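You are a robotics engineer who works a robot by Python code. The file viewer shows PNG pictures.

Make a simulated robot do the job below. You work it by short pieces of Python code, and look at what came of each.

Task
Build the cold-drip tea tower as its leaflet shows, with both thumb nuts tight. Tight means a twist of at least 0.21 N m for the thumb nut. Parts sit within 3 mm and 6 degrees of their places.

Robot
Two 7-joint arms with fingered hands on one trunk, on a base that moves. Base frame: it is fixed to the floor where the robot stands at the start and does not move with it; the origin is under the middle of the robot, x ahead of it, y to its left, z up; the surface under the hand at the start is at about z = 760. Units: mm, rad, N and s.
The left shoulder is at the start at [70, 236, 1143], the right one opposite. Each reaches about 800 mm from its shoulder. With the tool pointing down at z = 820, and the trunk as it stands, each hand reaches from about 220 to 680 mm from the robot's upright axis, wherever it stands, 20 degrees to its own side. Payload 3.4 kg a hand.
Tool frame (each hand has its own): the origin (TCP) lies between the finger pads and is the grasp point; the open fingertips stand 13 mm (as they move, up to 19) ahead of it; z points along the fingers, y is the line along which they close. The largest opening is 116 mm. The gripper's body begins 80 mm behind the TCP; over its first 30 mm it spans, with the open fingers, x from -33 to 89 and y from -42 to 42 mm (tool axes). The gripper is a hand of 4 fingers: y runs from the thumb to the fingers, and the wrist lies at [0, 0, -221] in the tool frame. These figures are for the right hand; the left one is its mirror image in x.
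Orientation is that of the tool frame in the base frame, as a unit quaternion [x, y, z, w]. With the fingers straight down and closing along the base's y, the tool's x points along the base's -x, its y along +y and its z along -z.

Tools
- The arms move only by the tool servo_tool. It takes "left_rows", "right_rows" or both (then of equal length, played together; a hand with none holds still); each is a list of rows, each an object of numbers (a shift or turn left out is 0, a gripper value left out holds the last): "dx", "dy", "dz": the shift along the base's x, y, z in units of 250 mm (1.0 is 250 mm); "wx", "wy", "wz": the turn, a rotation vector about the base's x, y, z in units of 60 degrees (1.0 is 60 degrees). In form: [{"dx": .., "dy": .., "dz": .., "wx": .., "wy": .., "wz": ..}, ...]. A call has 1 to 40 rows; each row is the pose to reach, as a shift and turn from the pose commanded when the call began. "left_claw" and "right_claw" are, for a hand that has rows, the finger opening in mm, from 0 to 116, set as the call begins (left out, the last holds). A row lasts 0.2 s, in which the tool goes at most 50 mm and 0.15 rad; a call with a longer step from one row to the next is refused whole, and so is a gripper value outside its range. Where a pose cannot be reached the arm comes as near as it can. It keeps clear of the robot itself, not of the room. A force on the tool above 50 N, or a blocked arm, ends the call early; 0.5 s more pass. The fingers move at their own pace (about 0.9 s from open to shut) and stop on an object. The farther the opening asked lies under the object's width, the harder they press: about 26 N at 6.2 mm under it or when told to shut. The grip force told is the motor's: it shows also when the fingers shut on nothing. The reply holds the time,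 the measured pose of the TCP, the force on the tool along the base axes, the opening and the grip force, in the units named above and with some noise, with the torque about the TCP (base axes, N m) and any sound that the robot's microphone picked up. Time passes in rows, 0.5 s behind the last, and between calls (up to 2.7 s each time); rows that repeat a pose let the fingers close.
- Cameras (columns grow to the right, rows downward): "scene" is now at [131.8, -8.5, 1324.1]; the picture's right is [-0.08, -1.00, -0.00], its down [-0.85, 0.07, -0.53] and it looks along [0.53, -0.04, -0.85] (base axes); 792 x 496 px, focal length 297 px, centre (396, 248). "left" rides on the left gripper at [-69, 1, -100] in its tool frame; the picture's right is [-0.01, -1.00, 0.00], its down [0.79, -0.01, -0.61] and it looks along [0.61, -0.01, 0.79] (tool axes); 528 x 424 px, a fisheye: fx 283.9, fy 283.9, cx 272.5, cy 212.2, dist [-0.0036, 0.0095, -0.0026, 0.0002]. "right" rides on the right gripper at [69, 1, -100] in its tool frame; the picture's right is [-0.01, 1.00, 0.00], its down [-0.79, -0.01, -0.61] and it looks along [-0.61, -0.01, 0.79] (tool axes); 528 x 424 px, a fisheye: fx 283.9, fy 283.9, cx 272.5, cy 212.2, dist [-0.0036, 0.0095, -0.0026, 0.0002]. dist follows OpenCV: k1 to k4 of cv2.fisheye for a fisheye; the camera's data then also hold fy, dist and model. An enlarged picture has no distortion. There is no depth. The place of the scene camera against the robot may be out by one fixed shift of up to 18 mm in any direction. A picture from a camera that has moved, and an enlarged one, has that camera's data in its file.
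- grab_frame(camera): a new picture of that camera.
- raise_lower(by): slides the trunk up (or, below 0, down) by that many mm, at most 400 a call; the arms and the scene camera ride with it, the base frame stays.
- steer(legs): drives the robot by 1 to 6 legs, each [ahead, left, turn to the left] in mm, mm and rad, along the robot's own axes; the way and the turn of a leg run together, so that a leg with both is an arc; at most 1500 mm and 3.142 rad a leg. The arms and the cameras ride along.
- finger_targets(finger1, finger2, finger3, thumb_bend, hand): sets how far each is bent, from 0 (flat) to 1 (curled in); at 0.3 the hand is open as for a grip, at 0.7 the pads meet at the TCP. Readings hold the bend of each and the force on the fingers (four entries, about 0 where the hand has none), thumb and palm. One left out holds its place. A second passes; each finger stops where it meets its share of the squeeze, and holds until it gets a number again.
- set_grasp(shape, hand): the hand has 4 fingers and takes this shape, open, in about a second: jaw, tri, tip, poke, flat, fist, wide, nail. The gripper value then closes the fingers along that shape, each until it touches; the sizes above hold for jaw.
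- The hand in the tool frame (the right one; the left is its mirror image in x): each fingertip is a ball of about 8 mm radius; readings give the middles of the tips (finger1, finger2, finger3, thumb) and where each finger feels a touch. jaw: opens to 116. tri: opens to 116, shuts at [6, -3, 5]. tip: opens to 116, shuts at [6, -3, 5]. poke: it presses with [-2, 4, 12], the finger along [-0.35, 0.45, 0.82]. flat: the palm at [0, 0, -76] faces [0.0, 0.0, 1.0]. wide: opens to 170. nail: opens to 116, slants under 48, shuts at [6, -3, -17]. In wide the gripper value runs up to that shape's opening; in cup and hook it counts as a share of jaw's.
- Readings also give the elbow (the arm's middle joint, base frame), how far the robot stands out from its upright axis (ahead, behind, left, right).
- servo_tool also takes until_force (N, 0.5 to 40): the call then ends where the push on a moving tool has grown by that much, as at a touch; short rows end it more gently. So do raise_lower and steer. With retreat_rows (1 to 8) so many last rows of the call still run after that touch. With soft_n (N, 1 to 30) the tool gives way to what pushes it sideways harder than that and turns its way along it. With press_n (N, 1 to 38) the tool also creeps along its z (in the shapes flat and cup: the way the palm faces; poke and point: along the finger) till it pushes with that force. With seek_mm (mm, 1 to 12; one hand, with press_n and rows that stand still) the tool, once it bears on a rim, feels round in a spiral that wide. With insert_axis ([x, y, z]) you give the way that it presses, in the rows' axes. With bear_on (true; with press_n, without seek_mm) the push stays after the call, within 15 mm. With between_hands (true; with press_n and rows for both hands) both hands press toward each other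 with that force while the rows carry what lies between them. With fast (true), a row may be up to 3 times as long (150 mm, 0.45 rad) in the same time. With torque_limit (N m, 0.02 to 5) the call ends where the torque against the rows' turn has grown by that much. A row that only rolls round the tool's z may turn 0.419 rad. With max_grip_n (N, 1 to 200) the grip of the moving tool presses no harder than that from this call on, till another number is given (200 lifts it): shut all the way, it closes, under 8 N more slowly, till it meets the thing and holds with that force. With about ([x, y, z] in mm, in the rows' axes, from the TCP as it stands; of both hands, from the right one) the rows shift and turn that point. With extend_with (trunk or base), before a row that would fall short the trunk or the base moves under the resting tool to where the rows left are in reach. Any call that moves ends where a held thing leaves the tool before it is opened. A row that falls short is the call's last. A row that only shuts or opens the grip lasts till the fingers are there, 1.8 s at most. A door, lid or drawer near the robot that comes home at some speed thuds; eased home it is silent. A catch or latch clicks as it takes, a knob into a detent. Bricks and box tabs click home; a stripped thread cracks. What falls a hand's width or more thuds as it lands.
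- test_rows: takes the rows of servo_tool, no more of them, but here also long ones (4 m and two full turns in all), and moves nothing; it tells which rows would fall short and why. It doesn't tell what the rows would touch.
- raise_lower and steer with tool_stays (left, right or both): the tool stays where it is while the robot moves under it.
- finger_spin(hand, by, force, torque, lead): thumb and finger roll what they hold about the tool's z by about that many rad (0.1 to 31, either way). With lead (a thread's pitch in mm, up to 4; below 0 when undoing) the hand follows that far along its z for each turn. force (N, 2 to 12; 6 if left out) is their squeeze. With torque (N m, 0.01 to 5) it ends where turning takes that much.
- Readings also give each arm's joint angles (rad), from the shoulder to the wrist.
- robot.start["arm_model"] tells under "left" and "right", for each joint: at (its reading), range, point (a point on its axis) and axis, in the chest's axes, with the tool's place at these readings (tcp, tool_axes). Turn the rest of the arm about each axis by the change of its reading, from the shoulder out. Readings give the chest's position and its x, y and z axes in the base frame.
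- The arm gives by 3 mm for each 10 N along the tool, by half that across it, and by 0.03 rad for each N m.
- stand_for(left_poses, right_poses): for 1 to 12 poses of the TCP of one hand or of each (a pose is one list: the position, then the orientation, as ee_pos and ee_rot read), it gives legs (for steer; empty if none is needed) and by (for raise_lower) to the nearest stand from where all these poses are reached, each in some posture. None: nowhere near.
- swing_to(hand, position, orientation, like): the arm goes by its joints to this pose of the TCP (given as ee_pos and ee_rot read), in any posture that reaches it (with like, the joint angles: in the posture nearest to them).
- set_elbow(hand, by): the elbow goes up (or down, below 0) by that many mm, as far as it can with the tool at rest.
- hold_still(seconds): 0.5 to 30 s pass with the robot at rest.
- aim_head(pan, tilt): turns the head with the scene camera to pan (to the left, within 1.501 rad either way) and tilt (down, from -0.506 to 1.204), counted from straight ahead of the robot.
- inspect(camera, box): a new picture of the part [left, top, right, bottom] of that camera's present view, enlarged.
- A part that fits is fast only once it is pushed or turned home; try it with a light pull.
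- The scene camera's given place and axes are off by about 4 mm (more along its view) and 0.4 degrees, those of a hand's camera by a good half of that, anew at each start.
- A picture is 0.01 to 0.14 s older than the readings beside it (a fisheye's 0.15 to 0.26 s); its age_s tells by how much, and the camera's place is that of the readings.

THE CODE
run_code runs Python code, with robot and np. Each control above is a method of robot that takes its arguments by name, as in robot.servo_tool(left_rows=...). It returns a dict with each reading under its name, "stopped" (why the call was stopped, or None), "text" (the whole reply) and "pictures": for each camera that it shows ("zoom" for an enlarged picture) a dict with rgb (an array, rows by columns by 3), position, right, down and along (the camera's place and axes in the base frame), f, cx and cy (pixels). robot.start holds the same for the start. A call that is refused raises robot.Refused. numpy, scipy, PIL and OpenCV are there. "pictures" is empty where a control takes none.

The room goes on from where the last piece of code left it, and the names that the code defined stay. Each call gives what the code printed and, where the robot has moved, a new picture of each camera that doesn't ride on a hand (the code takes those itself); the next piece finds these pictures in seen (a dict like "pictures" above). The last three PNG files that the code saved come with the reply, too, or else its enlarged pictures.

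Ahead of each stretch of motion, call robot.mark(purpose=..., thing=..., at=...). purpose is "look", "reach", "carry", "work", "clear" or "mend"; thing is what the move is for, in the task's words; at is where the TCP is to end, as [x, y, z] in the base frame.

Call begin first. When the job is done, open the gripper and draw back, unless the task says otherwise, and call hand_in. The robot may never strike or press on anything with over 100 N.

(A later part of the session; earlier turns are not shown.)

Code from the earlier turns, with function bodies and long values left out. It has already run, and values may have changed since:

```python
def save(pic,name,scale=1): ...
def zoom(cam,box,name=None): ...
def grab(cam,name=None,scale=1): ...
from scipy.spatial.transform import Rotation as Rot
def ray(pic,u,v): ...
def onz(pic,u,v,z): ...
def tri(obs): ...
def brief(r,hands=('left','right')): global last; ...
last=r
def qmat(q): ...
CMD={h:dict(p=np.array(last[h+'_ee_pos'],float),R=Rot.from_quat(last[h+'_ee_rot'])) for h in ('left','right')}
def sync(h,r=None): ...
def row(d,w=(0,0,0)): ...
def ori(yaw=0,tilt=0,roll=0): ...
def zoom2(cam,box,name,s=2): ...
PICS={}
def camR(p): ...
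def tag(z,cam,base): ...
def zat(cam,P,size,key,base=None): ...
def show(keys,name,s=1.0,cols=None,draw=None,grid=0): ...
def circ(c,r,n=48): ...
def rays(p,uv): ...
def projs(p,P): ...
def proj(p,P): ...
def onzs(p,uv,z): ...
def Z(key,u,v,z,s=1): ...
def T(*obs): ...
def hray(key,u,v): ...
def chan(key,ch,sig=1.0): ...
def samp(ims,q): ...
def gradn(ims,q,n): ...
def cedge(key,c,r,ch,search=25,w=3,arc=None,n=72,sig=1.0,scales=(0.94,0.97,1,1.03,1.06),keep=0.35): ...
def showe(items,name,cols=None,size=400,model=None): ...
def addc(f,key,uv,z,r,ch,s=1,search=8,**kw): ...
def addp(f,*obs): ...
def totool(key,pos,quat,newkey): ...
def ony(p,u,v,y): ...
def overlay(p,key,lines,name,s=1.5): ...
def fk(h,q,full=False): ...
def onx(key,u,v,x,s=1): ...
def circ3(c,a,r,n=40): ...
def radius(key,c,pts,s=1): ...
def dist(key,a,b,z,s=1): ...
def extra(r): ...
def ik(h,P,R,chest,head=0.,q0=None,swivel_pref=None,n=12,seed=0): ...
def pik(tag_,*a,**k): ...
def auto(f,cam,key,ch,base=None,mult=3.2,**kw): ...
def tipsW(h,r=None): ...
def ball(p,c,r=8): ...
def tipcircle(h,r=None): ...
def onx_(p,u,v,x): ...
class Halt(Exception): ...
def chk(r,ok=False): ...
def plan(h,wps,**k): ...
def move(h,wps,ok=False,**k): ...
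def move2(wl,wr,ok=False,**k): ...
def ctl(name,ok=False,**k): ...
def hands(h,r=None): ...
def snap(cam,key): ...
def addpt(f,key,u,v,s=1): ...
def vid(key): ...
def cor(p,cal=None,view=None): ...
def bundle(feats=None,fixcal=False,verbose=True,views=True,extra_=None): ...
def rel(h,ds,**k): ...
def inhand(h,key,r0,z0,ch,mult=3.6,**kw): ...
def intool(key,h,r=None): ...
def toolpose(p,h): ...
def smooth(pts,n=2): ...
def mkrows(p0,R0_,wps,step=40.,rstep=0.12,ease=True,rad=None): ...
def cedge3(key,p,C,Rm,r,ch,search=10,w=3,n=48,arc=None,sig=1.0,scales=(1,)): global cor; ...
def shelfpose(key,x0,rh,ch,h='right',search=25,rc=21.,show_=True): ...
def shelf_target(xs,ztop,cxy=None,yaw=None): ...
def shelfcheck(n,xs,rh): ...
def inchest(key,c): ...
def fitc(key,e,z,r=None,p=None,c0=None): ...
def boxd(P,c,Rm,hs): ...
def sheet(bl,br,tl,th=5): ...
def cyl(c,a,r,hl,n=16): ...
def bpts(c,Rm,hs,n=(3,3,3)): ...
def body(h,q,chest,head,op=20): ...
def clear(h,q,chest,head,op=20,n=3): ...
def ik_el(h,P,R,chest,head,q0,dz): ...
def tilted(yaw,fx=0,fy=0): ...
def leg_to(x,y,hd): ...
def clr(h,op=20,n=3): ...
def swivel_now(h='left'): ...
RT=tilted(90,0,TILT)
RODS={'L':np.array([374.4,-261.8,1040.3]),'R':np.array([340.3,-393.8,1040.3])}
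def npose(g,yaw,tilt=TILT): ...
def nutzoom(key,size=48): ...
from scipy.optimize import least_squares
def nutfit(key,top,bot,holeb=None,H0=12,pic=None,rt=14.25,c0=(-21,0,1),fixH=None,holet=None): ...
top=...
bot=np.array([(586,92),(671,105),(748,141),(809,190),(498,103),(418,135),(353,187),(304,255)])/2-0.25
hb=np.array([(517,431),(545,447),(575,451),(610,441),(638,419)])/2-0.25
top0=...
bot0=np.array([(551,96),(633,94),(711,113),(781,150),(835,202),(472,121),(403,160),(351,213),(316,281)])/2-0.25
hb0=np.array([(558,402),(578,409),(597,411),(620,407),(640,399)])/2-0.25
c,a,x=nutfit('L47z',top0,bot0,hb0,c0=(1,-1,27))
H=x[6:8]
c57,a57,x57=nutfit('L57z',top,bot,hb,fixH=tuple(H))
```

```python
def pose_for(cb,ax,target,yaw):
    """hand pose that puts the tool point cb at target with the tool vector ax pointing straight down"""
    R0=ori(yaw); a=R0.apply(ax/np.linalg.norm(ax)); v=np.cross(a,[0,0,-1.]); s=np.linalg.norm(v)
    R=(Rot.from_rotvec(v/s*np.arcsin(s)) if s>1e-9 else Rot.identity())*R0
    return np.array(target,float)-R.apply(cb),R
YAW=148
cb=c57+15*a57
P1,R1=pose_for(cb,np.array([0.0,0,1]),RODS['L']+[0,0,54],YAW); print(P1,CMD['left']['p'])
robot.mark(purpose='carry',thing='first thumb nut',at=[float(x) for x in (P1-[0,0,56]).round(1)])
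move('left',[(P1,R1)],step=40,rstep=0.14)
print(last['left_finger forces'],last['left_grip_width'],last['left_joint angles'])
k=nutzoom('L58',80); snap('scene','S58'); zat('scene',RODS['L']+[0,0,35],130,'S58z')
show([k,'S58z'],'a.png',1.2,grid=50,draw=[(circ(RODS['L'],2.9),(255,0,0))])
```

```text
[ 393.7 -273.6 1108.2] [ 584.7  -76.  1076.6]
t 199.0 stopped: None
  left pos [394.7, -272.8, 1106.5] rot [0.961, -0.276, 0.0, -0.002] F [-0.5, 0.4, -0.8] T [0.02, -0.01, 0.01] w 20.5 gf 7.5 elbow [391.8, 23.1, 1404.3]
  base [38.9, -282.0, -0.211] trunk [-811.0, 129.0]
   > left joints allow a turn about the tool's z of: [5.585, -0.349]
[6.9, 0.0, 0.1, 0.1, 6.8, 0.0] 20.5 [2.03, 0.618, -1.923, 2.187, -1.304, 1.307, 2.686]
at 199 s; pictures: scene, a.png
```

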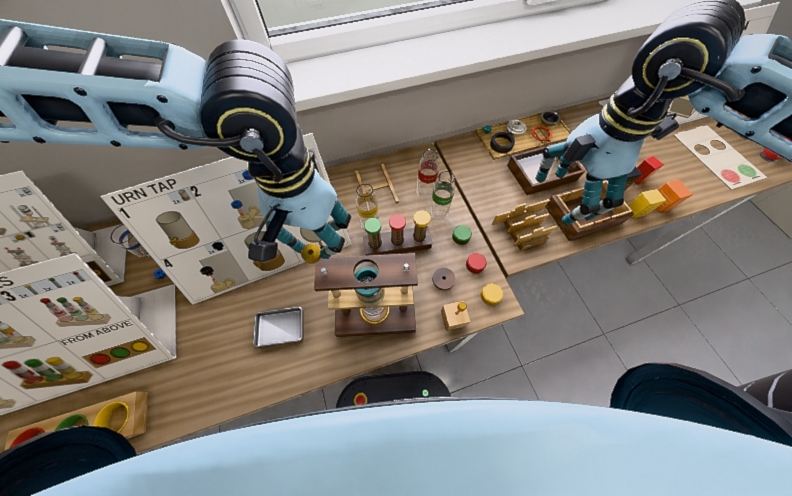

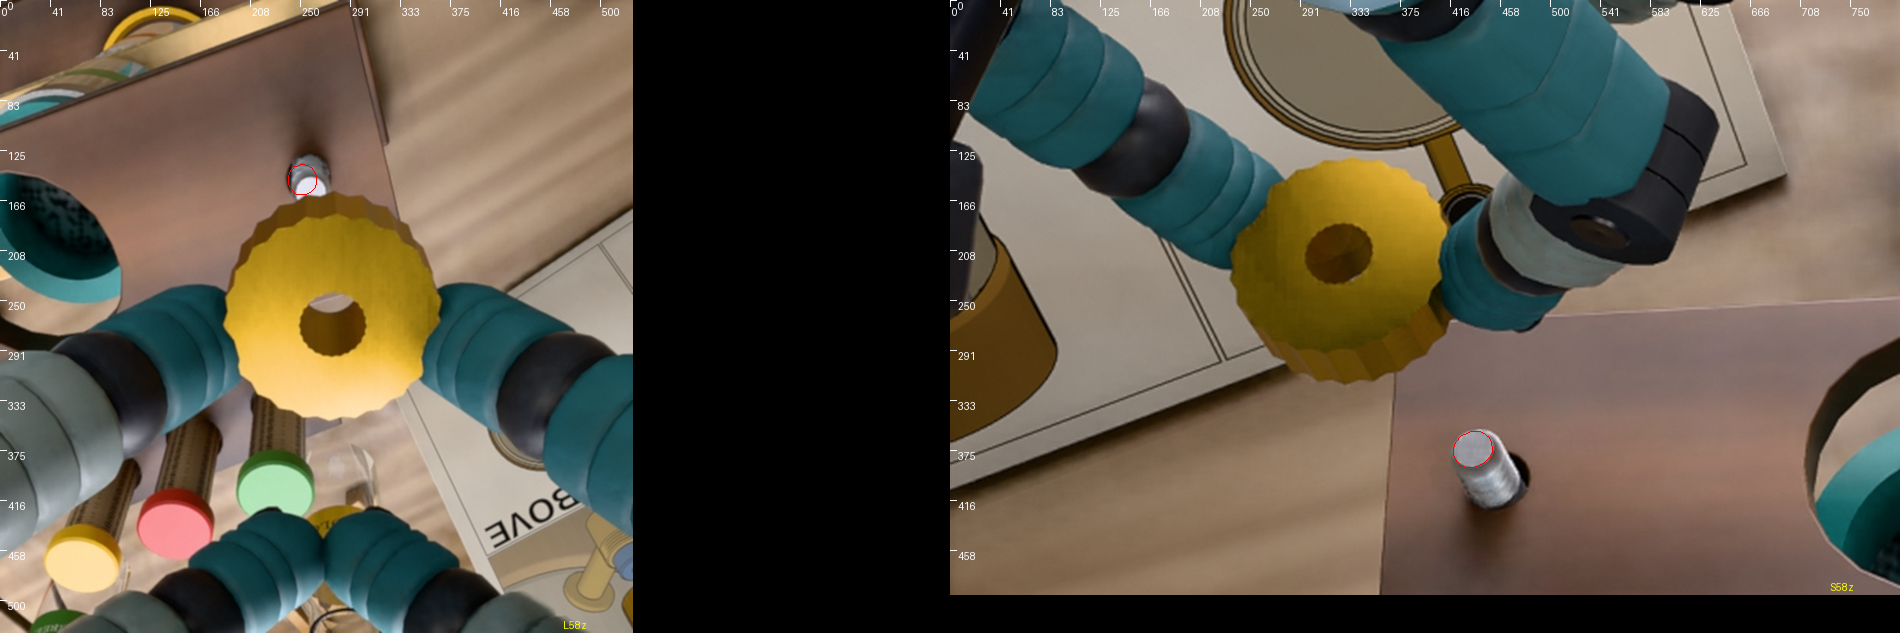

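```python
import cv2
from scipy import ndimage as ndi
from PIL import Image, ImageDraw
HW,HH=9.85,15.1
def nutpts(x,p,parts='tbhs'):
    c=x[:3]; R=Rot.from_rotvec([x[3],x[4],0]).as_matrix()
    sg=1.0 if x[6]>0 else -1.0   # +1: tool frame (z down), -1: base frame
    a=np.arange(48)*np.pi/24+x[5]; rr=np.where(np.arange(48)%2==0,14.25,13.62)
    V=np.c_[rr*np.cos(a),rr*np.sin(a)]; V2=np.roll(V,-1,0)
    O=np.concatenate([V*(1-t)+V2*t for t in (0.2,0.5,0.8)])
    b=np.arange(48)*np.pi/24; Hh=4.36*np.c_[np.cos(b),np.sin(b)]
    return [c+np.c_[Q,np.full(len(Q),sg*h)]@R.T for Q,h in ((O,0),(O,HW),(Hh,0),(Hh,HH))]
def nutauto(key,x0,tool=True,fix=None,plot=None,verbose=True):
    p=intool(key,'left') if tool else cor(PICS[key])
    im=PICS[key]['rgb']; g=cv2.GaussianBlur(im,(0,0),1.0).astype(np.float32)
    gm=np.sqrt(sum(cv2.Sobel(g[...,i],cv2.CV_32F,1,0)**2+cv2.Sobel(g[...,i],cv2.CV_32F,0,1)**2 for i in range(3)))
    gm=np.minimum(gm,90)
    x=np.array(x0,float); sgn=1.0 if tool else -1.0
    def sel(x):
        S=[projs(p,P) for P in nutpts(np.r_[x,sgn],p)]
        def inside(uv,poly):
            hull=cv2.convexHull(poly.astype(np.float32)); return np.array([cv2.pointPolygonTest(hull,(float(u),float(v)),True) for u,v in uv])
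        return [np.ones(len(S[0]),bool),inside(S[1],S[0])<-3,np.ones(len(S[2]),bool),inside(S[3],S[2])>2]
    from scipy.optimize import minimize
    free=[i for i in range(6) if not(fix and i in fix)]; sc=np.array([0.3,0.3,1.0,0.02,0.02,0.03])
    def score(x,m,G_):
        t=0
        for P,mm,w in zip(nutpts(np.r_[x,sgn],p),m,(1,1.5,1.5,3)):
            if mm.any():
                uv=projs(p,P[mm]); t+=w*ndi.map_coordinates(G_,[uv[:,1],uv[:,0]],order=1,mode='constant').sum()
        return -t
    for sig in (4,2,0.8):
        G_=cv2.GaussianBlur(gm,(0,0),sig); m=sel(x)
        if sig<=2:
            x[5]=min((score(np.r_[x[:5],ph],m,G_),ph) for ph in x[5]+np.radians(np.arange(-7.5,7.5,1)))[1]
        def f(d):
            y=x.copy(); y[free]+=d*sc[free]; return score(y,m,G_)
        s=minimize(f,np.zeros(len(free)),method='Nelder-Mead',options=dict(initial_simplex=np.vstack([np.zeros(len(free)),np.eye(len(free))]),xatol=0.01,fatol=0.5,maxfev=1500))
        x[free]+=s.x*sc[free]
    ax=Rot.from_rotvec([x[3],x[4],0]).apply([0,0,1])
    if verbose: print(key,'top',np.round(x[:3],2).tolist(),'tilt x,y',np.degrees(x[3:5]).round(1).tolist(),'phase',round(np.degrees(x[5])%15,1))
    I=Image.fromarray(im).resize((im.shape[1]*2,im.shape[0]*2),Image.BICUBIC); D=ImageDraw.Draw(I)
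    for P,mm in zip(nutpts(np.r_[x,sgn],p),sel(x)):
        if mm.any():
            for u,v in projs(p,P[mm]): D.ellipse([2*u-0.5,2*v-0.5,2*u+2,2*v+2],fill=(255,0,0))
    if plot: I.save(plot)
    return x,ax
x,ax=nutauto('L57z',x57[:6])
k=nutzoom('L59',48)
x59,a59=nutauto(k,x,plot='a.png')
zat('left',RODS['L'],30,'L59r'); show(['L59r'],'b.png',1.0,grid=50)
zat('scene',RODS['L']+[0,0,68],50,'S59z')
tp,Rc=toolpose(PICS[k],'left'); print('tcp',tp,'nut top by hand cam',tp+Rc@x59[:3], 'axis',np.round(Rc@a59,3).tolist())
xs,as_=nutauto('S59z',np.r_[tp+Rc@x59[:3],0,0,0],tool=False,plot='c.png')
```

```text
L57z top [-22.43, 0.16, -1.52] tilt x,y [-0.1, -1.3] phase 0.6
L59z top [-23.08, 0.25, -1.45] tilt x,y [0.0, 0.6] phase 0.4
tcp [ 396.8 -270.5 1108.7] nut top by hand cam [ 377.1 -258.5 1110.2] axis [0.006, -0.002, -1.0]
S59z top [374.56, -259.27, 1117.67] tilt x,y [-0.3, 0.8] phase 12.6
at 199 s; pictures: a.png, b.png, c.png
```

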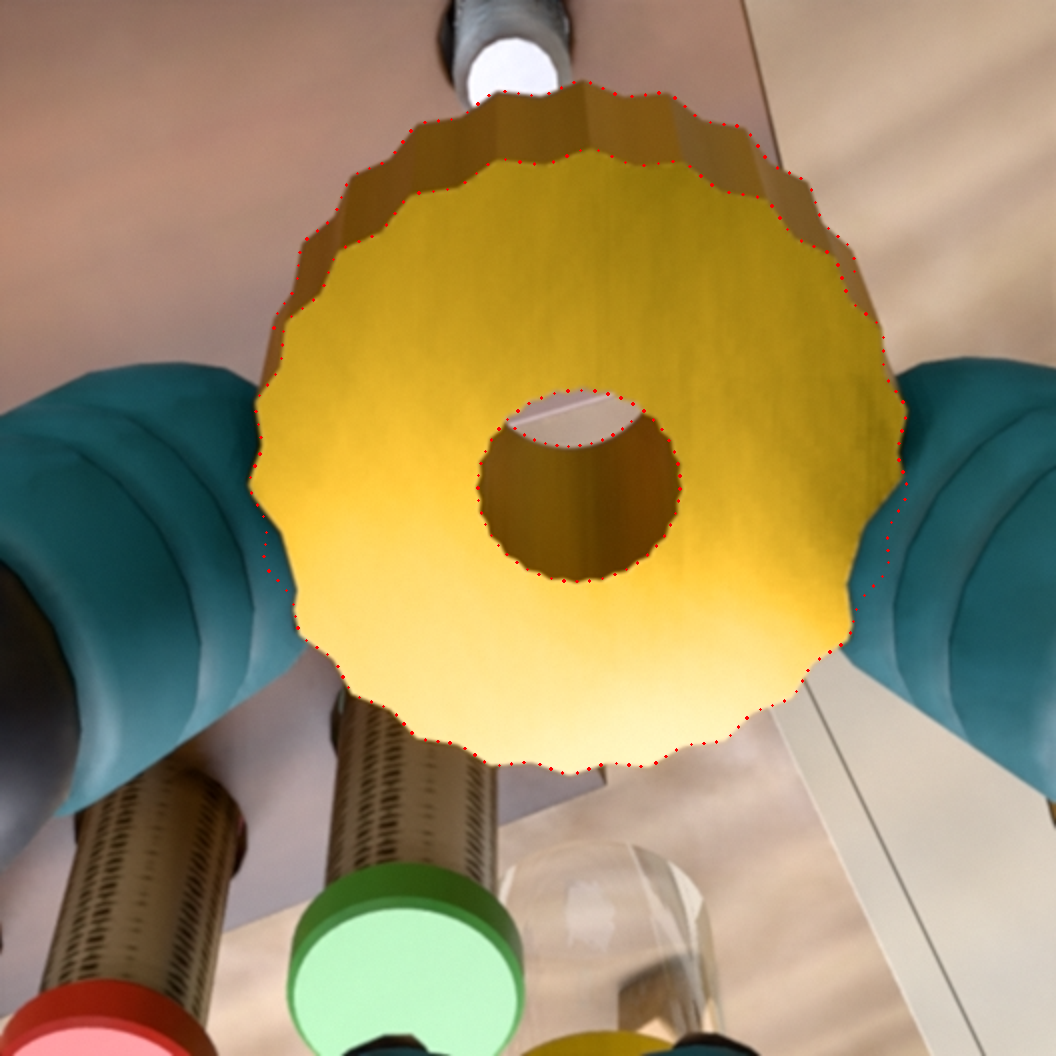

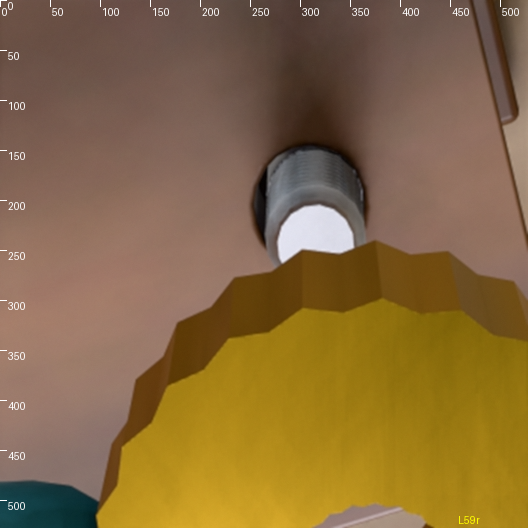

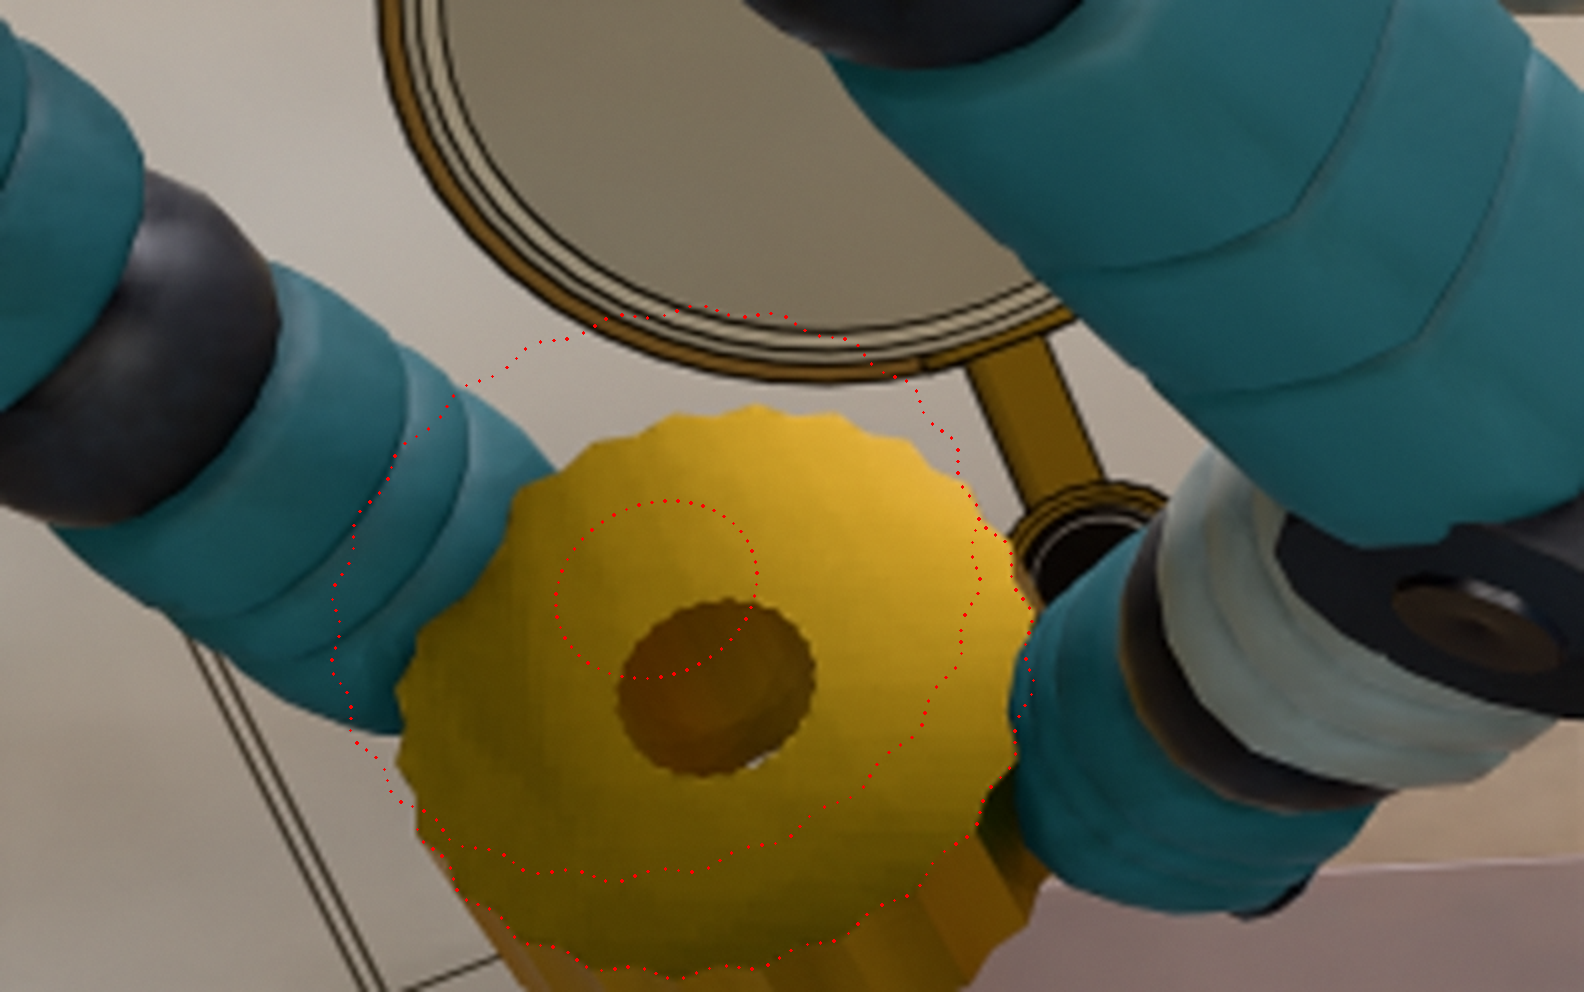

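```python
np.set_printoptions(precision=2,suppress=True)
nh=tp+Rc@x59[:3]
zat('scene',RODS['L'],40,'S59r')
e=cedge('S59r',RODS['L'],2.9,'lum',search=20); rs=fitc('S59r',e,1040.3,None); print('rod scene',rs)
def offs(keyh,uvh,keys,uvs,nh,rod_s):
    for dz in (-4,-2,0,2,4):
        # nut is dz higher over the rod than the hand's pose says
        rh=Z(keyh,*uvh,1040.3-dz); ns=Z(keys,*uvs,nh[2]+dz)
        print(dz,'rod-nut by hand cam',(rh-nh)[:2],' by scene',(np.array(rod_s)[:3]-ns)[:2])
offs('L59r',(315.5,243.5),'S59z',(357.8,343.8),nh,rs[0])
```

```text
rod scene (array([ 374.44, -261.98, 1040.3 ,    2.98]), 0.03)
-4 rod-nut by hand cam [-0.53 -2.5 ]  by scene [-1.   -2.89]
-2 rod-nut by hand cam [-0.07 -2.76]  by scene [ 0.12 -2.57]
0 rod-nut by hand cam [ 0.39 -3.03]  by scene [ 1.25 -2.26]
2 rod-nut by hand cam [ 0.85 -3.3 ]  by scene [ 2.38 -1.94]
4 rod-nut by hand cam [ 1.3  -3.56]  by scene [ 3.51 -1.63]
at 199 s; pictures: 594_zoom.png
```

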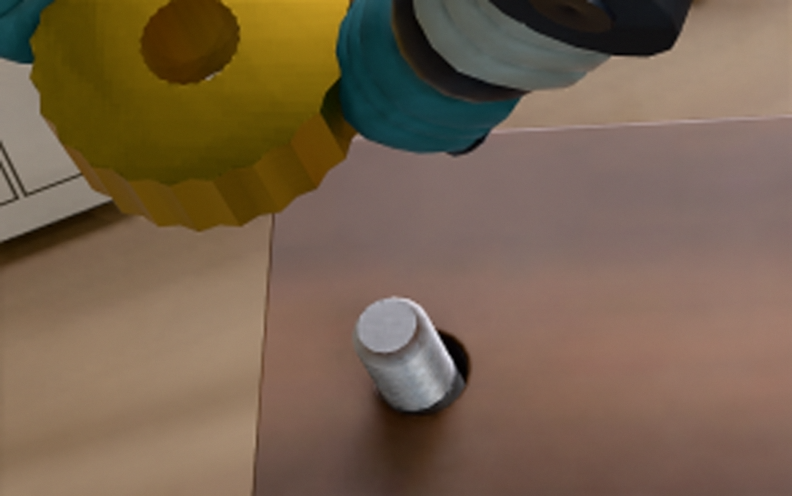

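```python
rel('left',[[-0.2,-2.7,-25],[-0.2,-2.7,-48]],step=14)
k=nutzoom('L60',48); x60,a60=nutauto(k,x59)
tp,Rc=toolpose(PICS[k],'left'); nh=tp+Rc@x60[:3]; print('tcp',tp,'nut top',nh,'axis',Rc@a60, last['left_finger forces'])
snap('scene','S60'); zat('scene',RODS['L']+[0,0,18],50,'S60z')
ztop=nh[2]-2.6
e=cedge('S60z',[374.4,-262,ztop],4.4,'dark',search=30); ns=fitc('S60z',e,ztop,None); print('nut hole by scene',ns)
show(['S60z',k],'a.png',1.2,grid=50,draw=[(circ([374.44,-261.98,ztop],4.4),(255,0,0)),(circ([374.44,-261.98,ztop],14),(255,0,0))])
```

```text
t 201.0 stopped: None
  left pos [394.5, -275.7, 1058.5] rot [0.961, -0.276, -0.001, 0.001] F [0.9, 0.7, 0.5] T [-0.02, 0.0, 0.01] w 20.5 gf 7.9 elbow [404.2, 12.9, 1383.5]
  base [39.0, -282.0, -0.211] trunk [-811.0, 129.0]
   > left joints allow a turn about the tool's z of: [5.585, -0.698]
L60z top [-23.15, 0.26, -1.59] tilt x,y [0.0, 0.8] phase 0.5
tcp [ 396.76 -274.72 1060.15] nut top [ 376.99 -262.67 1061.79] axis [ 0.01 -0.01 -1.  ] [6.9, 0.0, 0.1, 0.0, 6.8, 0.0]
nut hole by scene (array([ 374.59, -262.73, 1059.19,    4.38]), 0.03)
at 201 s; pictures: scene, a.png
```

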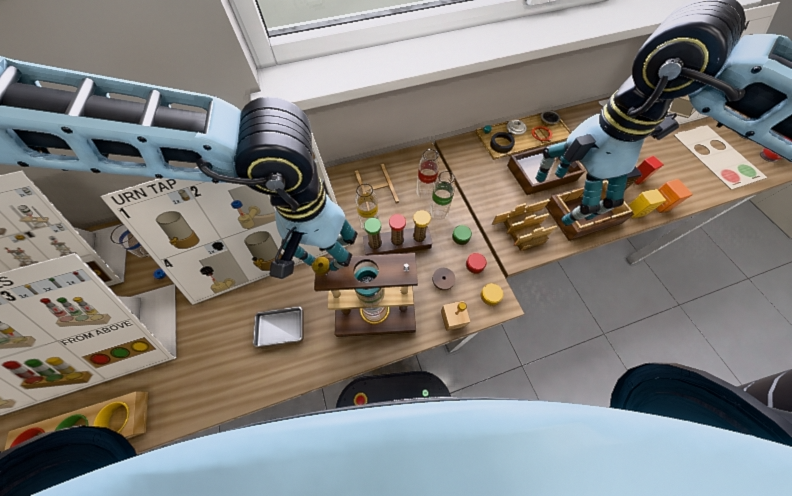

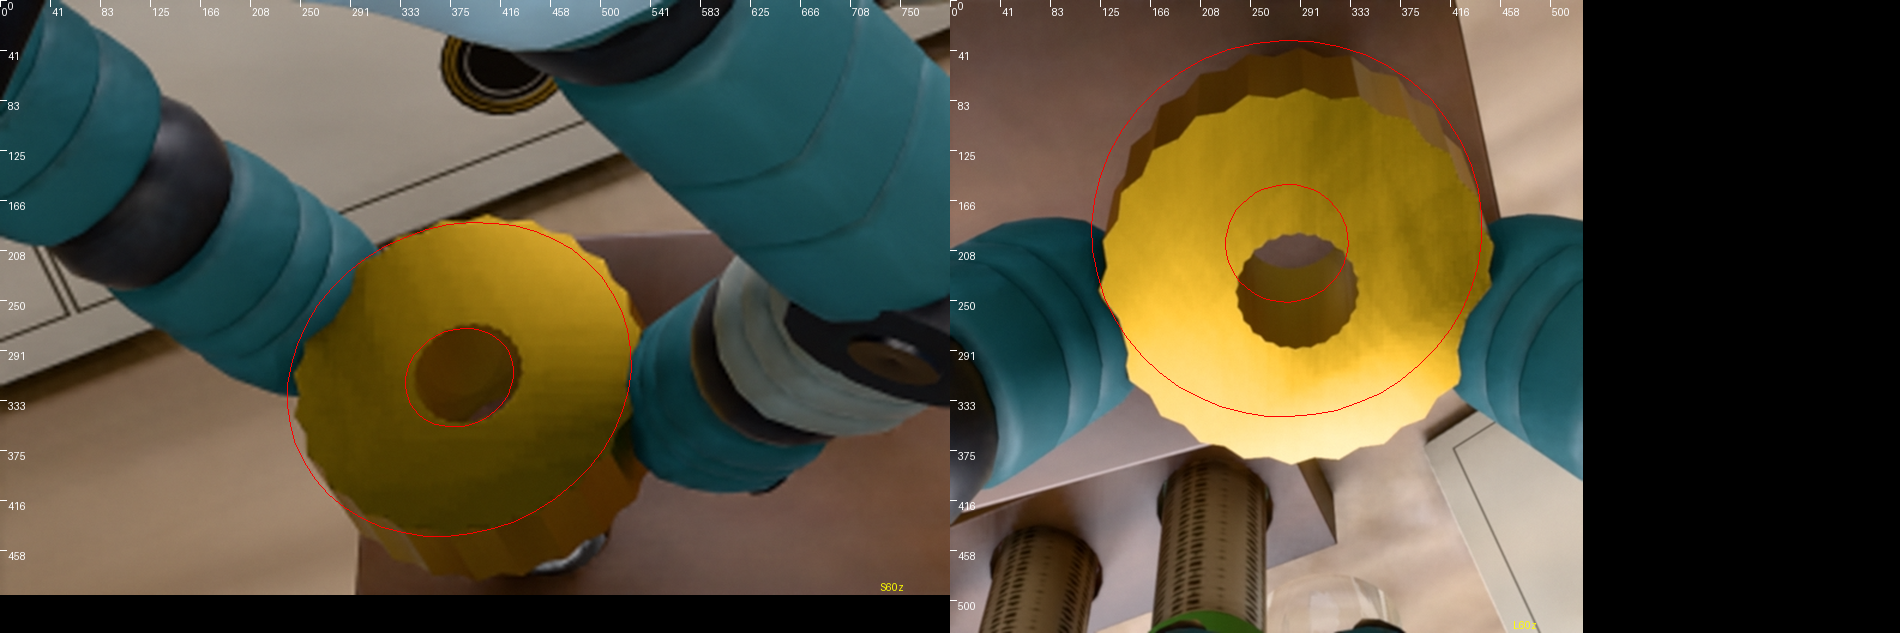

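```python
rel('left',[[-0.2,0.6,-2],[-0.2,0.6,-12]],step=1.0,ease=False,until_force=2,ok=True)
print(last['text'][:400])
r=ctl('hold_still',seconds=0.5,ok=True); print(r['left_mean force'],r['left_finger forces'],r['left_fingertips'])
k=nutzoom('L61',48); x61,a61=nutauto(k,x60)
tp,Rc=toolpose(PICS[k],'left'); nh=tp+Rc@x61[:3]; print('tcp',tp,'nut top',nh,'axis',Rc@a61,'bottom over rod tip',nh[2]-2.6-15.1-1040.3)
snap('scene','S61'); zat('scene',RODS['L']+[0,0,8],50,'S61z')
ztop=nh[2]-2.6
e=cedge('S61z',[374.4,-262,ztop],4.4,'dark',search=30); ns=fitc('S61z',e,ztop,None); print('nut hole by scene',ns)
show(['S61z',k],'a.png',1.2,grid=50)
```

```text
t 204.1 stopped: None
  left pos [395.1, -274.5, 1047.5] rot [0.961, -0.276, 0.0, 0.001] F [-0.1, -0.2, -0.8] T [-0.02, -0.03, -0.02] w 20.2 gf 8.3 elbow [408.3, 14.8, 1374.7]
  base [39.0, -282.0, -0.211] trunk [-811.0, 129.0]
   > left joints allow a turn about the tool's z of: [5.585, -0.698]
time: 204.1
left_ee_pos: [395.1, -274.5, 1047.5]
left_ee_rot: [0.961, -0.276, 0.0, 0.001]
left_wrist_force: [-0.1, -0.2, -0.8]
left_torque: [-0.02, -0.03, -0.02]
left_grip_width: 20.2
left_gripper_force: 8.3
left_shape: tip
left_bend: [0.63, 0.71, 0.71, 0.62]
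left_finger forces: [7.4, 0.0, 0.0, 0.0, 6.6, 0.0]
left_fingertips: [[-19.1, 17.9, 4.1], [19.1, 6.8, 1.0], [18.8, -7.6, 1.3], [-19.1, -18.6,
t 204.6 stopped: None
  left pos [395.3, -274.5, 1047.4] rot [0.961, -0.276, -0.001, 0.001] F [-0.2, -1.2, -1.8] T [-0.01, -0.01, -0.01] w 20.2 gf 7.9 elbow [408.3, 14.8, 1374.7]
  right pos [359.4, -667.8, 1099.9] rot [-0.695, 0.719, 0.001, 0.002] F [1.0, 0.2, -0.4] T [-0.01, -0.02, -0.01] w 69.6 gf 0.1 elbow [82.5, -800.5, 1291.1]
  base [39.0, -282.0, -0.211] trunk [-811.0, 129.0]
[0.22, -0.74, -0.53] [7.1, 0.0, 0.0, 0.0, 6.5, 0.0] [[-19.1, 17.9, 4.1], [19.1, 6.8, 1.0], [18.8, -7.6, 1.3], [-19.1, -18.6, 4.1]]
L61z top [-23.45, 0.46, -1.29] tilt x,y [0.1, 1.9] phase 0.5
tcp [ 396.89 -274.4  1048.12] nut top [ 376.76 -262.38 1049.48] axis [ 0.02 -0.02 -1.  ] bottom over rod tip -8.524643240207297
nut hole by scene (array([ 374.68, -261.48, 1046.88,    4.39]), 0.04)
at 205 s; pictures: scene, a.png
```

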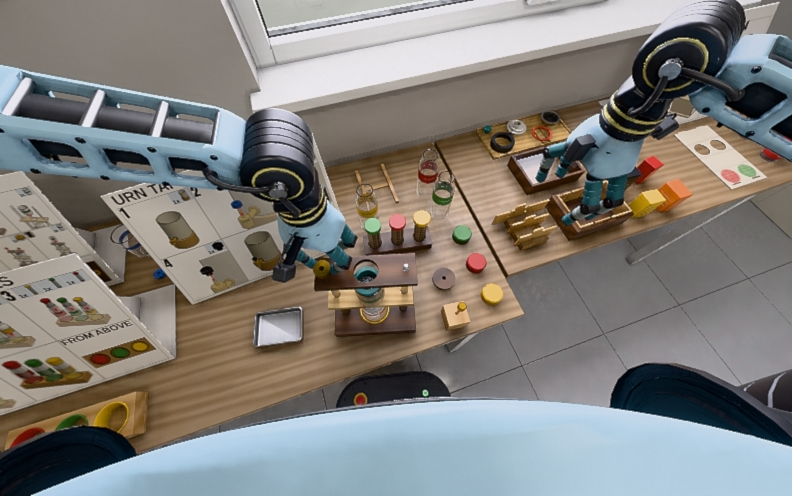

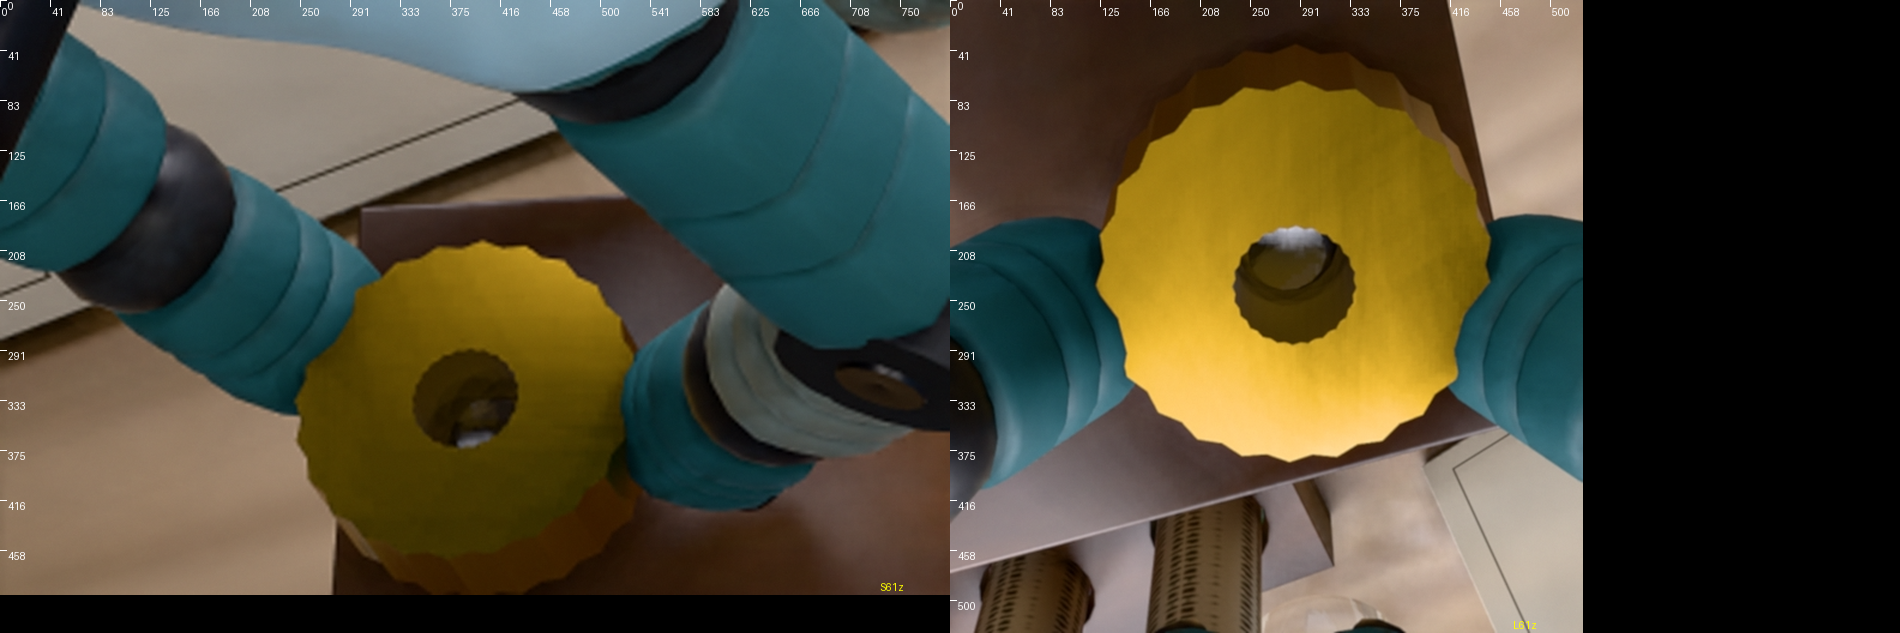

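```python
rel('left',[[0,-0.3,-1],[0,-0.3,-8]],step=0.8,ease=False,until_force=2,ok=True)
print(last['stopped'])
r=ctl('hold_still',seconds=0.5,ok=True,); print(r['left_mean force'],r['left_finger forces'],r['left_fingertips'])
k=nutzoom('L62',48); x62,a62=nutauto(k,x61)
tp,Rc=toolpose(PICS[k],'left'); nh=tp+Rc@x62[:3]; print('tcp',tp,'nut top',nh,'axis',Rc@a62,'bottom over rod tip',nh[2]-2.6-15.1-1040.3, 'cmd',CMD['left']['p'])
snap('scene','S62'); zat('scene',RODS['L']+[0,0,2],50,'S62z')
ztop=nh[2]-2.6
e=cedge('S62z',[374.4,-262,ztop],4.4,'dark',search=30); ns=fitc('S62z',e,ztop,None); print('nut hole by scene',ns)
snap('right','R62'); zat('right',RODS['L']+[0,0,-5],70,'R62z')
show(['S62z',k,'R62z'],'a.png',0.85,grid=50)
```

```text
t 206.2 stopped: stopped in row 5 (left hand): the force on the tool changed by as much as was asked; the commanded pose now lies on the row's line, as far along as the tool got
  left pos [395.2, -274.7, 1047.8] rot [0.961, -0.276, -0.001, 0.001] F [-0.1, -0.3, 1.3] T [-0.02, 0.02, -0.01] w 20.1 gf 8.0 elbow [409.8, 11.9, 1373.7]
  base [39.0, -282.0, -0.211] trunk [-812.0, 128.0]
   > left joints allow a turn about the tool's z of: [5.585, -0.524]
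   > stopped in row 5 (left hand): the force on the tool changed by as much as was asked; the commanded pose now lies on the row's line, as far along as the tool got
stopped in row 5 (left hand): the force on the tool changed by as much as was asked; the commanded pose now lies on the row's line, as far along as the tool got
t 206.7 stopped: None
  left pos [395.3, -274.8, 1047.8] rot [0.961, -0.276, -0.001, 0.001] F [-0.1, 0.4, 2.0] T [0.0, 0.03, -0.03] w 20.1 gf 8.5 elbow [409.8, 11.9, 1373.7]
  right pos [359.3, -667.7, 1099.9] rot [-0.695, 0.719, 0.001, 0.002] F [0.3, -0.2, 0.6] T [0.05, 0.02, 0.03] w 69.6 gf 0.0 elbow [82.5, -800.5, 1291.1]
  base [38.9, -282.0, -0.211] trunk [-812.0, 128.0]
[-0.06, -0.35, 1.29] [7.0, 0.1, 0.1, 0.1, 6.6, 0.1] [[-19.1, 17.9, 4.1], [19.1, 6.8, 1.0], [18.8, -7.6, 1.3], [-19.1, -18.6, 4.1]]
L62z top [-23.49, 0.63, -1.74] tilt x,y [0.6, 0.3] phase 0.2
tcp [ 397.64 -275.07 1046.71] nut top [ 377.39 -263.17 1048.55] axis [ 0.  0. -1.] bottom over rod tip -9.452493802840308 cmd [ 395.2 -274.7 1047.8]
nut hole by scene (array([ 374.63, -262.  , 1045.95,    4.21]), 0.08)
at 207 s; pictures: scene
```

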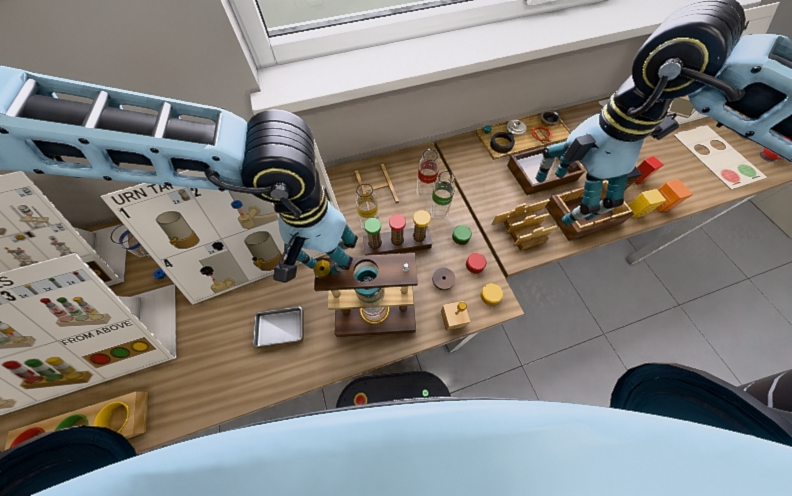

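```python
def turn(h,ang,ctool,step=0.2,dz=0.0,claw=None,tail=0,**kw):
    """roll the hand clockwise (seen from above) by ang about the vertical through the tool point ctool"""
    n=int(np.ceil(abs(ang)/step)); off=CMD[h]['R'].apply(ctool)
    rows=[dict(dz=float(dz*(i+1)/n/250),wz=float(-ang*(i+1)/n/np.radians(60))) for i in range(n)]
    rows+= [rows[-1]]*tail
    a={h+'_rows':rows,'about':[float(v) for v in off]}
    if claw is not None: a[h+'_claw']=claw
    P0=CMD[h]['p'].copy(); R0=CMD[h]['R']
    r=robot.servo_tool(**a,**kw); last.update(r)
    if r['stopped'] or 'press_n' in kw: sync(h)
    else:
        Rz=Rot.from_euler('z',-ang); CMD[h]['R']=Rz*R0; CMD[h]['p']=P0+off-Rz.apply(off)+[0,0,dz]
    return r
def axial(r,ctool,h='left',key=None):
    F=np.array(r[h+'_mean force'] if h+'_mean force' in r else r[h+'_wrist_force']); Tq=np.array(r[h+'_torque'])
    off=Rot.from_quat(r[h+'_ee_rot']).apply(ctool)/1000
    return Tq[2]-np.cross(off,F)[2]
def yaw_of(r,h='left'):
    v=Rot.from_quat(r[h+'_ee_rot']).apply([-1,0,0]); return np.degrees(np.arctan2(v[1],v[0]))
def brief(r,ctool,h='left'):
    R=Rot.from_quat(r[h+'_ee_rot'])
    print('t',r['time'],r['stopped'],'| yaw',round(yaw_of(r,h),1),'nut pt',(np.array(r[h+'_ee_pos'])+R.apply(ctool)).round(1),'F',r.get(h+'_mean force',r[h+'_wrist_force']),'T',r[h+'_torque'],'axial',round(axial(r,ctool,h),3),'ff',r[h+'_finger forces'],'w',r[h+'_grip_width'],'q7',r[h+'_joint angles'][6],[v for k,v in r.items() if 'sound' in k or 'heard' in k or 'micro' in k])
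CT=np.array([-23.4,0.5,0.0])
robot.mark(purpose='work',thing='first thumb nut',at=[374.4,-262,1042])
try:
    r=turn('left',2.6,CT,step=0.2,press_n=2,torque_limit=0.15)
    brief(r,CT); print(r['text'][-700:])
except robot.Refused as ex: print('refused',ex)
```

```text
refused row 1 steps farther than a row can; nothing moved
at 207 s; pictures: scene
```

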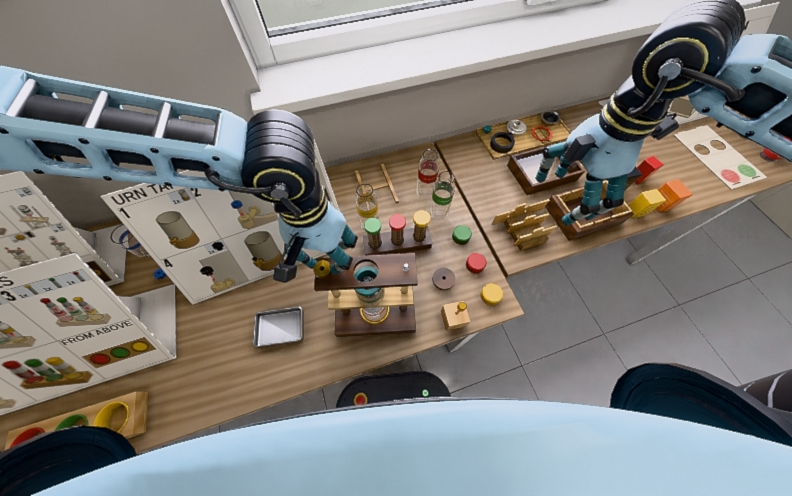

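```python
r=turn('left',2.6,CT,step=0.146,press_n=2,torque_limit=0.15)
brief(r,CT); print(r['text'][-500:])
k=nutzoom('L63',48); x63,a63=nutauto(k,x62)
tp,Rc=toolpose(PICS[k],'left'); nh=tp+Rc@x63[:3]; print('tcp',tp,'nut top',nh,'axis',Rc@a63,'cmd',CMD['left']['p'])
snap('scene','S63'); zat('scene',RODS['R'],40,'S63r')
e=cedge('S63r',RODS['R'],2.9,'lum',search=20); print('rodR',fitc('S63r',e,1040.3,None))
e=cedge('S56R',RODS['R'],2.9,'lum',search=20); print('rodR before',fitc('S56R',e,1040.3,None))
show([k,'S63r'],'a.png',1.0)
```

```text
t 210.9 None | yaw -1.3 nut pt [ 373.7 -262.1 1045.5] F [-2.6, 3.1, 0.9] T [0.04, -0.02, 0.04] axial -0.033 ff [8.7, 0.0, 0.0, 0.0, 6.4, 0.0] w 19.9 q7 0.283 []
18.4, -43.5, 5.2], [19.4, -43.4, 4.9]]
right_joint angles: [1.349, 1.361, -1.274, 2.122, -1.566, 1.66, 0.579]
right_elbow: [82.5, -800.5, 1291.1]
left joints allow a turn about the tool's z of: [3.142, -2.618]
trunk travel left (down, up): [-812.0, 128.0]
robot x, y, heading: [38.9, -282.0, -0.211]
stands out: [467.0, 263.0, 442.0, 566.0]
chest position: [37.6, -282.8, 1305.6]
chest axes: [[0.9785, -0.2062, -0.0013], [0.2062, 0.9785, 0.0006], [0.0012, -0.0008, 1.0]]
head pan, tilt: [-0.101, 1.1]
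L63z top [-23.86, 1.3, -2.08] tilt x,y [1.0, 0.2] phase 12.1
tcp [ 352.65 -262.08 1044.32] nut top [ 376.52 -261.29 1046.47] axis [-0.   -0.01 -1.  ] cmd [ 350.3 -262.1 1045.5]
rodR (array([ 340.16, -394.03, 1040.3 ,    3.02]), 0.03)
rodR before (array([ 339.94, -393.91, 1040.3 ,    3.02]), 0.02)
at 211 s; pictures: scene, a.png
```

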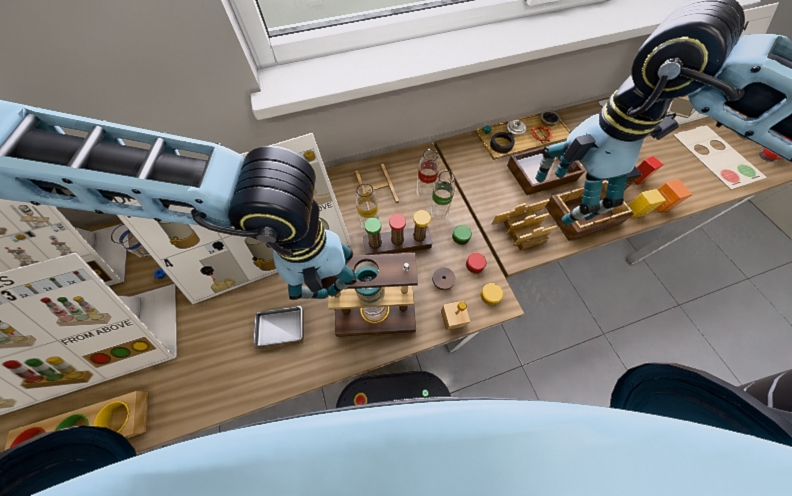

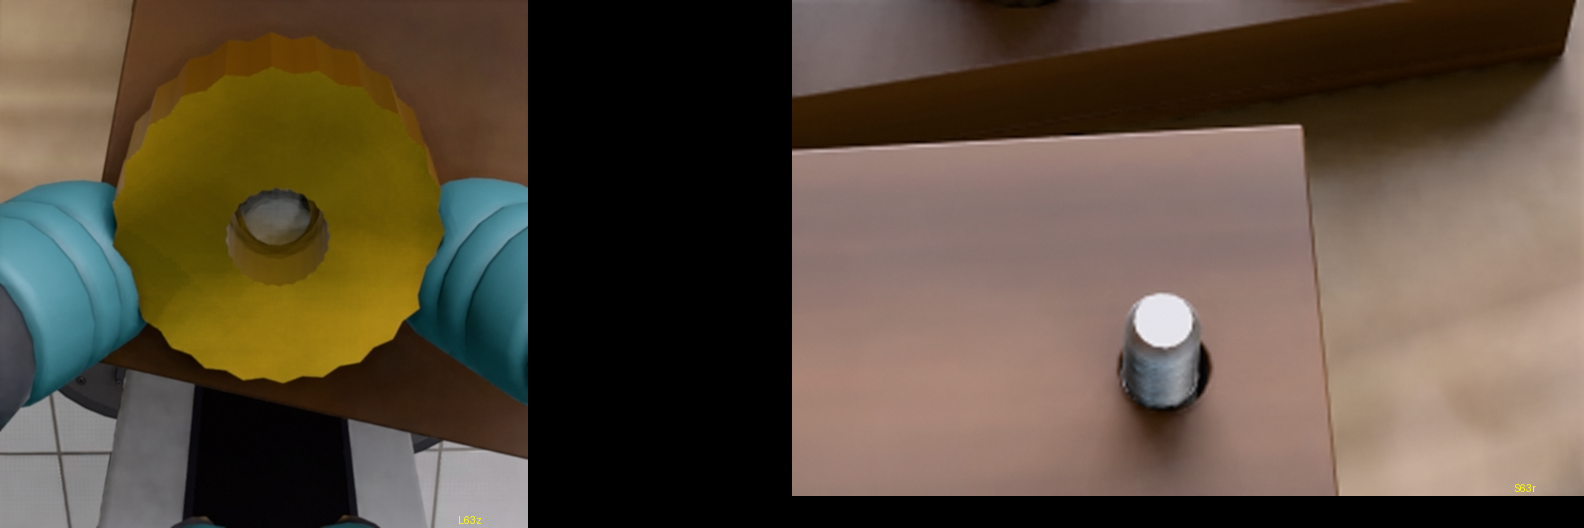

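```python
def rodzoom(key,x,size=13):
    p=PICS[key]; tp,Rc=toolpose(p,'left'); zat('left',tp+Rc@(x[:3]+[0,0,2]),size,key+'h'); return key+'h'
def crop(key,c,w,s):
    im=PICS[key]['rgb']; u,v=int(c[0]),int(c[1]); a=im[v-w:v+w,u-w:u+w].astype(float)
    a=(np.clip((a-a.min())/(np.percentile(a,99)-a.min()),0,1)**0.7*255).astype(np.uint8)
    return Image.fromarray(a).resize((2*w*s,2*w*s),Image.BICUBIC),(u-w,v-w)
def depthview(items,name):
    W=Image.new('RGB',(520*len(items),520))
    for i,(key,x,ds) in enumerate(items):
        p=intool(key,'left'); c=proj(p,x[:3]); I,o=crop(key,c,65,4); D=ImageDraw.Draw(I); R=Rot.from_rotvec([x[3],x[4],0])
        for d,col in zip(ds,[(255,0,0),(0,255,0),(0,160,255),(255,0,255)]):
            b=np.linspace(0,2*np.pi,40)
            for u,v in projs(p,x[:3]+R.apply(np.c_[2.95*np.cos(b),2.95*np.sin(b),np.full(40,d)])):
                U,V=(u-o[0]+.5)*4,(v-o[1]+.5)*4; D.ellipse([U-1,V-1,U+1,V+1],fill=col)
        W.paste(I,(520*i,0))
    W.save(name)
depthview([('L61z',x61,(7,5)),('L62z',x62,(7,5)),('L63z',x63,(7,5))],'a.png')
```

```text
at 211 s; pictures: a.png
```

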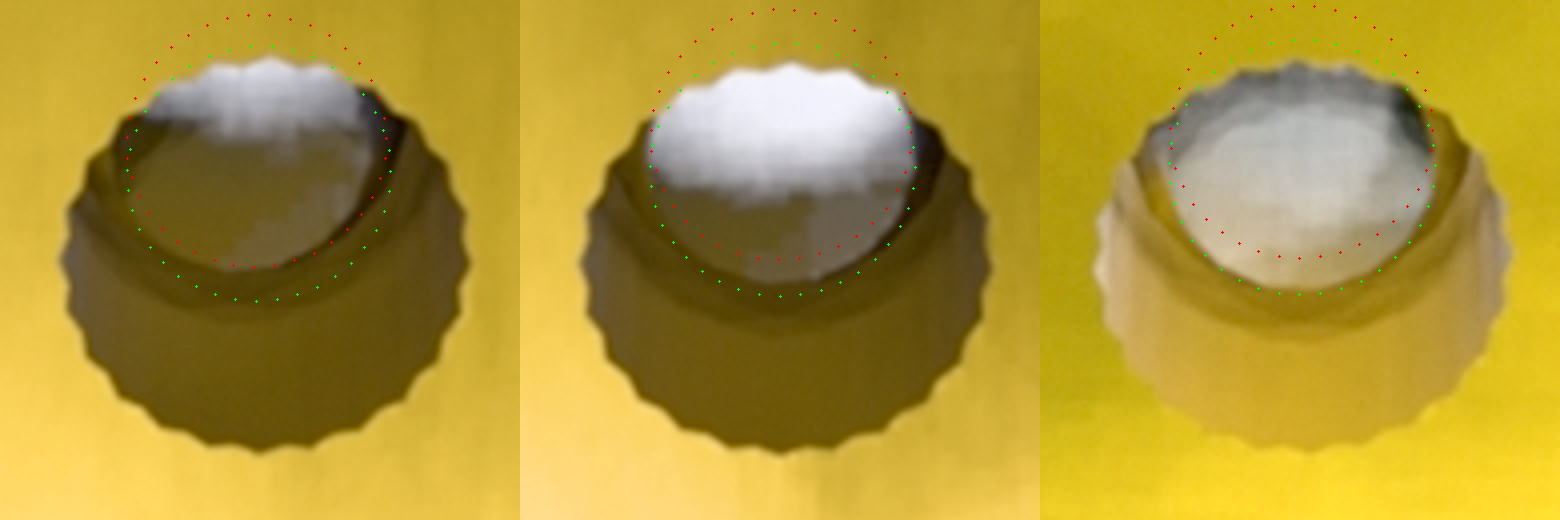

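```python
def turn(h,ang,ctool,step=0.146,d=(0,0,0),claw=None,lead=0,tail=0,**kw):
    """roll the hand clockwise (seen from above) by ang about the vertical through the tool point ctool, shifting it by d"""
    n=int(np.ceil(abs(ang)/step-1e-9)); off=CMD[h]['R'].apply(ctool); d=np.array(d,float)
    def rw(s): return dict(dx=float(d[0]*s/250),dy=float(d[1]*s/250),dz=float(d[2]*s/250),wz=float(-ang*s/np.radians(60)))
    rows=[rw(0)]*lead+[rw((i+1)/n) for i in range(n)]; rows+=[rows[-1]]*tail
    a={h+'_rows':rows,'about':[float(v) for v in off]}
    if claw is not None: a[h+'_claw']=claw
    P0=CMD[h]['p'].copy(); R0=CMD[h]['R']
    r=robot.servo_tool(**a,**kw)
    for k_ in list(last):
        if k_.endswith('mean force') or k_.endswith('touch'): del last[k_]
    last.update(r)
    if r['stopped'] or 'press_n' in kw: sync(h)
    else:
        Rz=Rot.from_euler('z',-ang); CMD[h]['R']=Rz*R0; CMD[h]['p']=P0+off-Rz.apply(off)+d
    return r
CT=np.array([-23.7,1.0,0.0])
r=turn('left',3.0,CT,d=(-0.3,0.4,-0.5),tail=3,torque_limit=0.18)
brief(r,CT)
k=nutzoom('L64',48); x64,a64=nutauto(k,x63)
tp,Rc=toolpose(PICS[k],'left'); nh=tp+Rc@x64[:3]; print('tcp',tp,'nut top',nh,'axis',Rc@a64,'cmd',CMD['left']['p'])
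depthview([('L63z',x63,(5,4)),('L64z',x64,(5,4))],'a.png')
```

```text
t 215.8 None | yaw -173.0 nut pt [ 375.6 -263.  1044.1] F [3.21, -1.1, 1.03] T [-0.07, 0.0, 0.1] axial 0.062 ff [8.6, 0.0, 0.1, 0.0, 6.5, 0.0] w 19.8 q7 -2.894 []
L64z top [-24.24, 1.31, -2.35] tilt x,y [0.0, 0.2] phase 11.0
tcp [ 400.46 -257.64 1044.01] nut top [ 376.58 -261.89 1046.49] axis [-0.  0. -1.] cmd [ 397.13 -257.4  1045.  ]
at 216 s; pictures: scene, a.png
```

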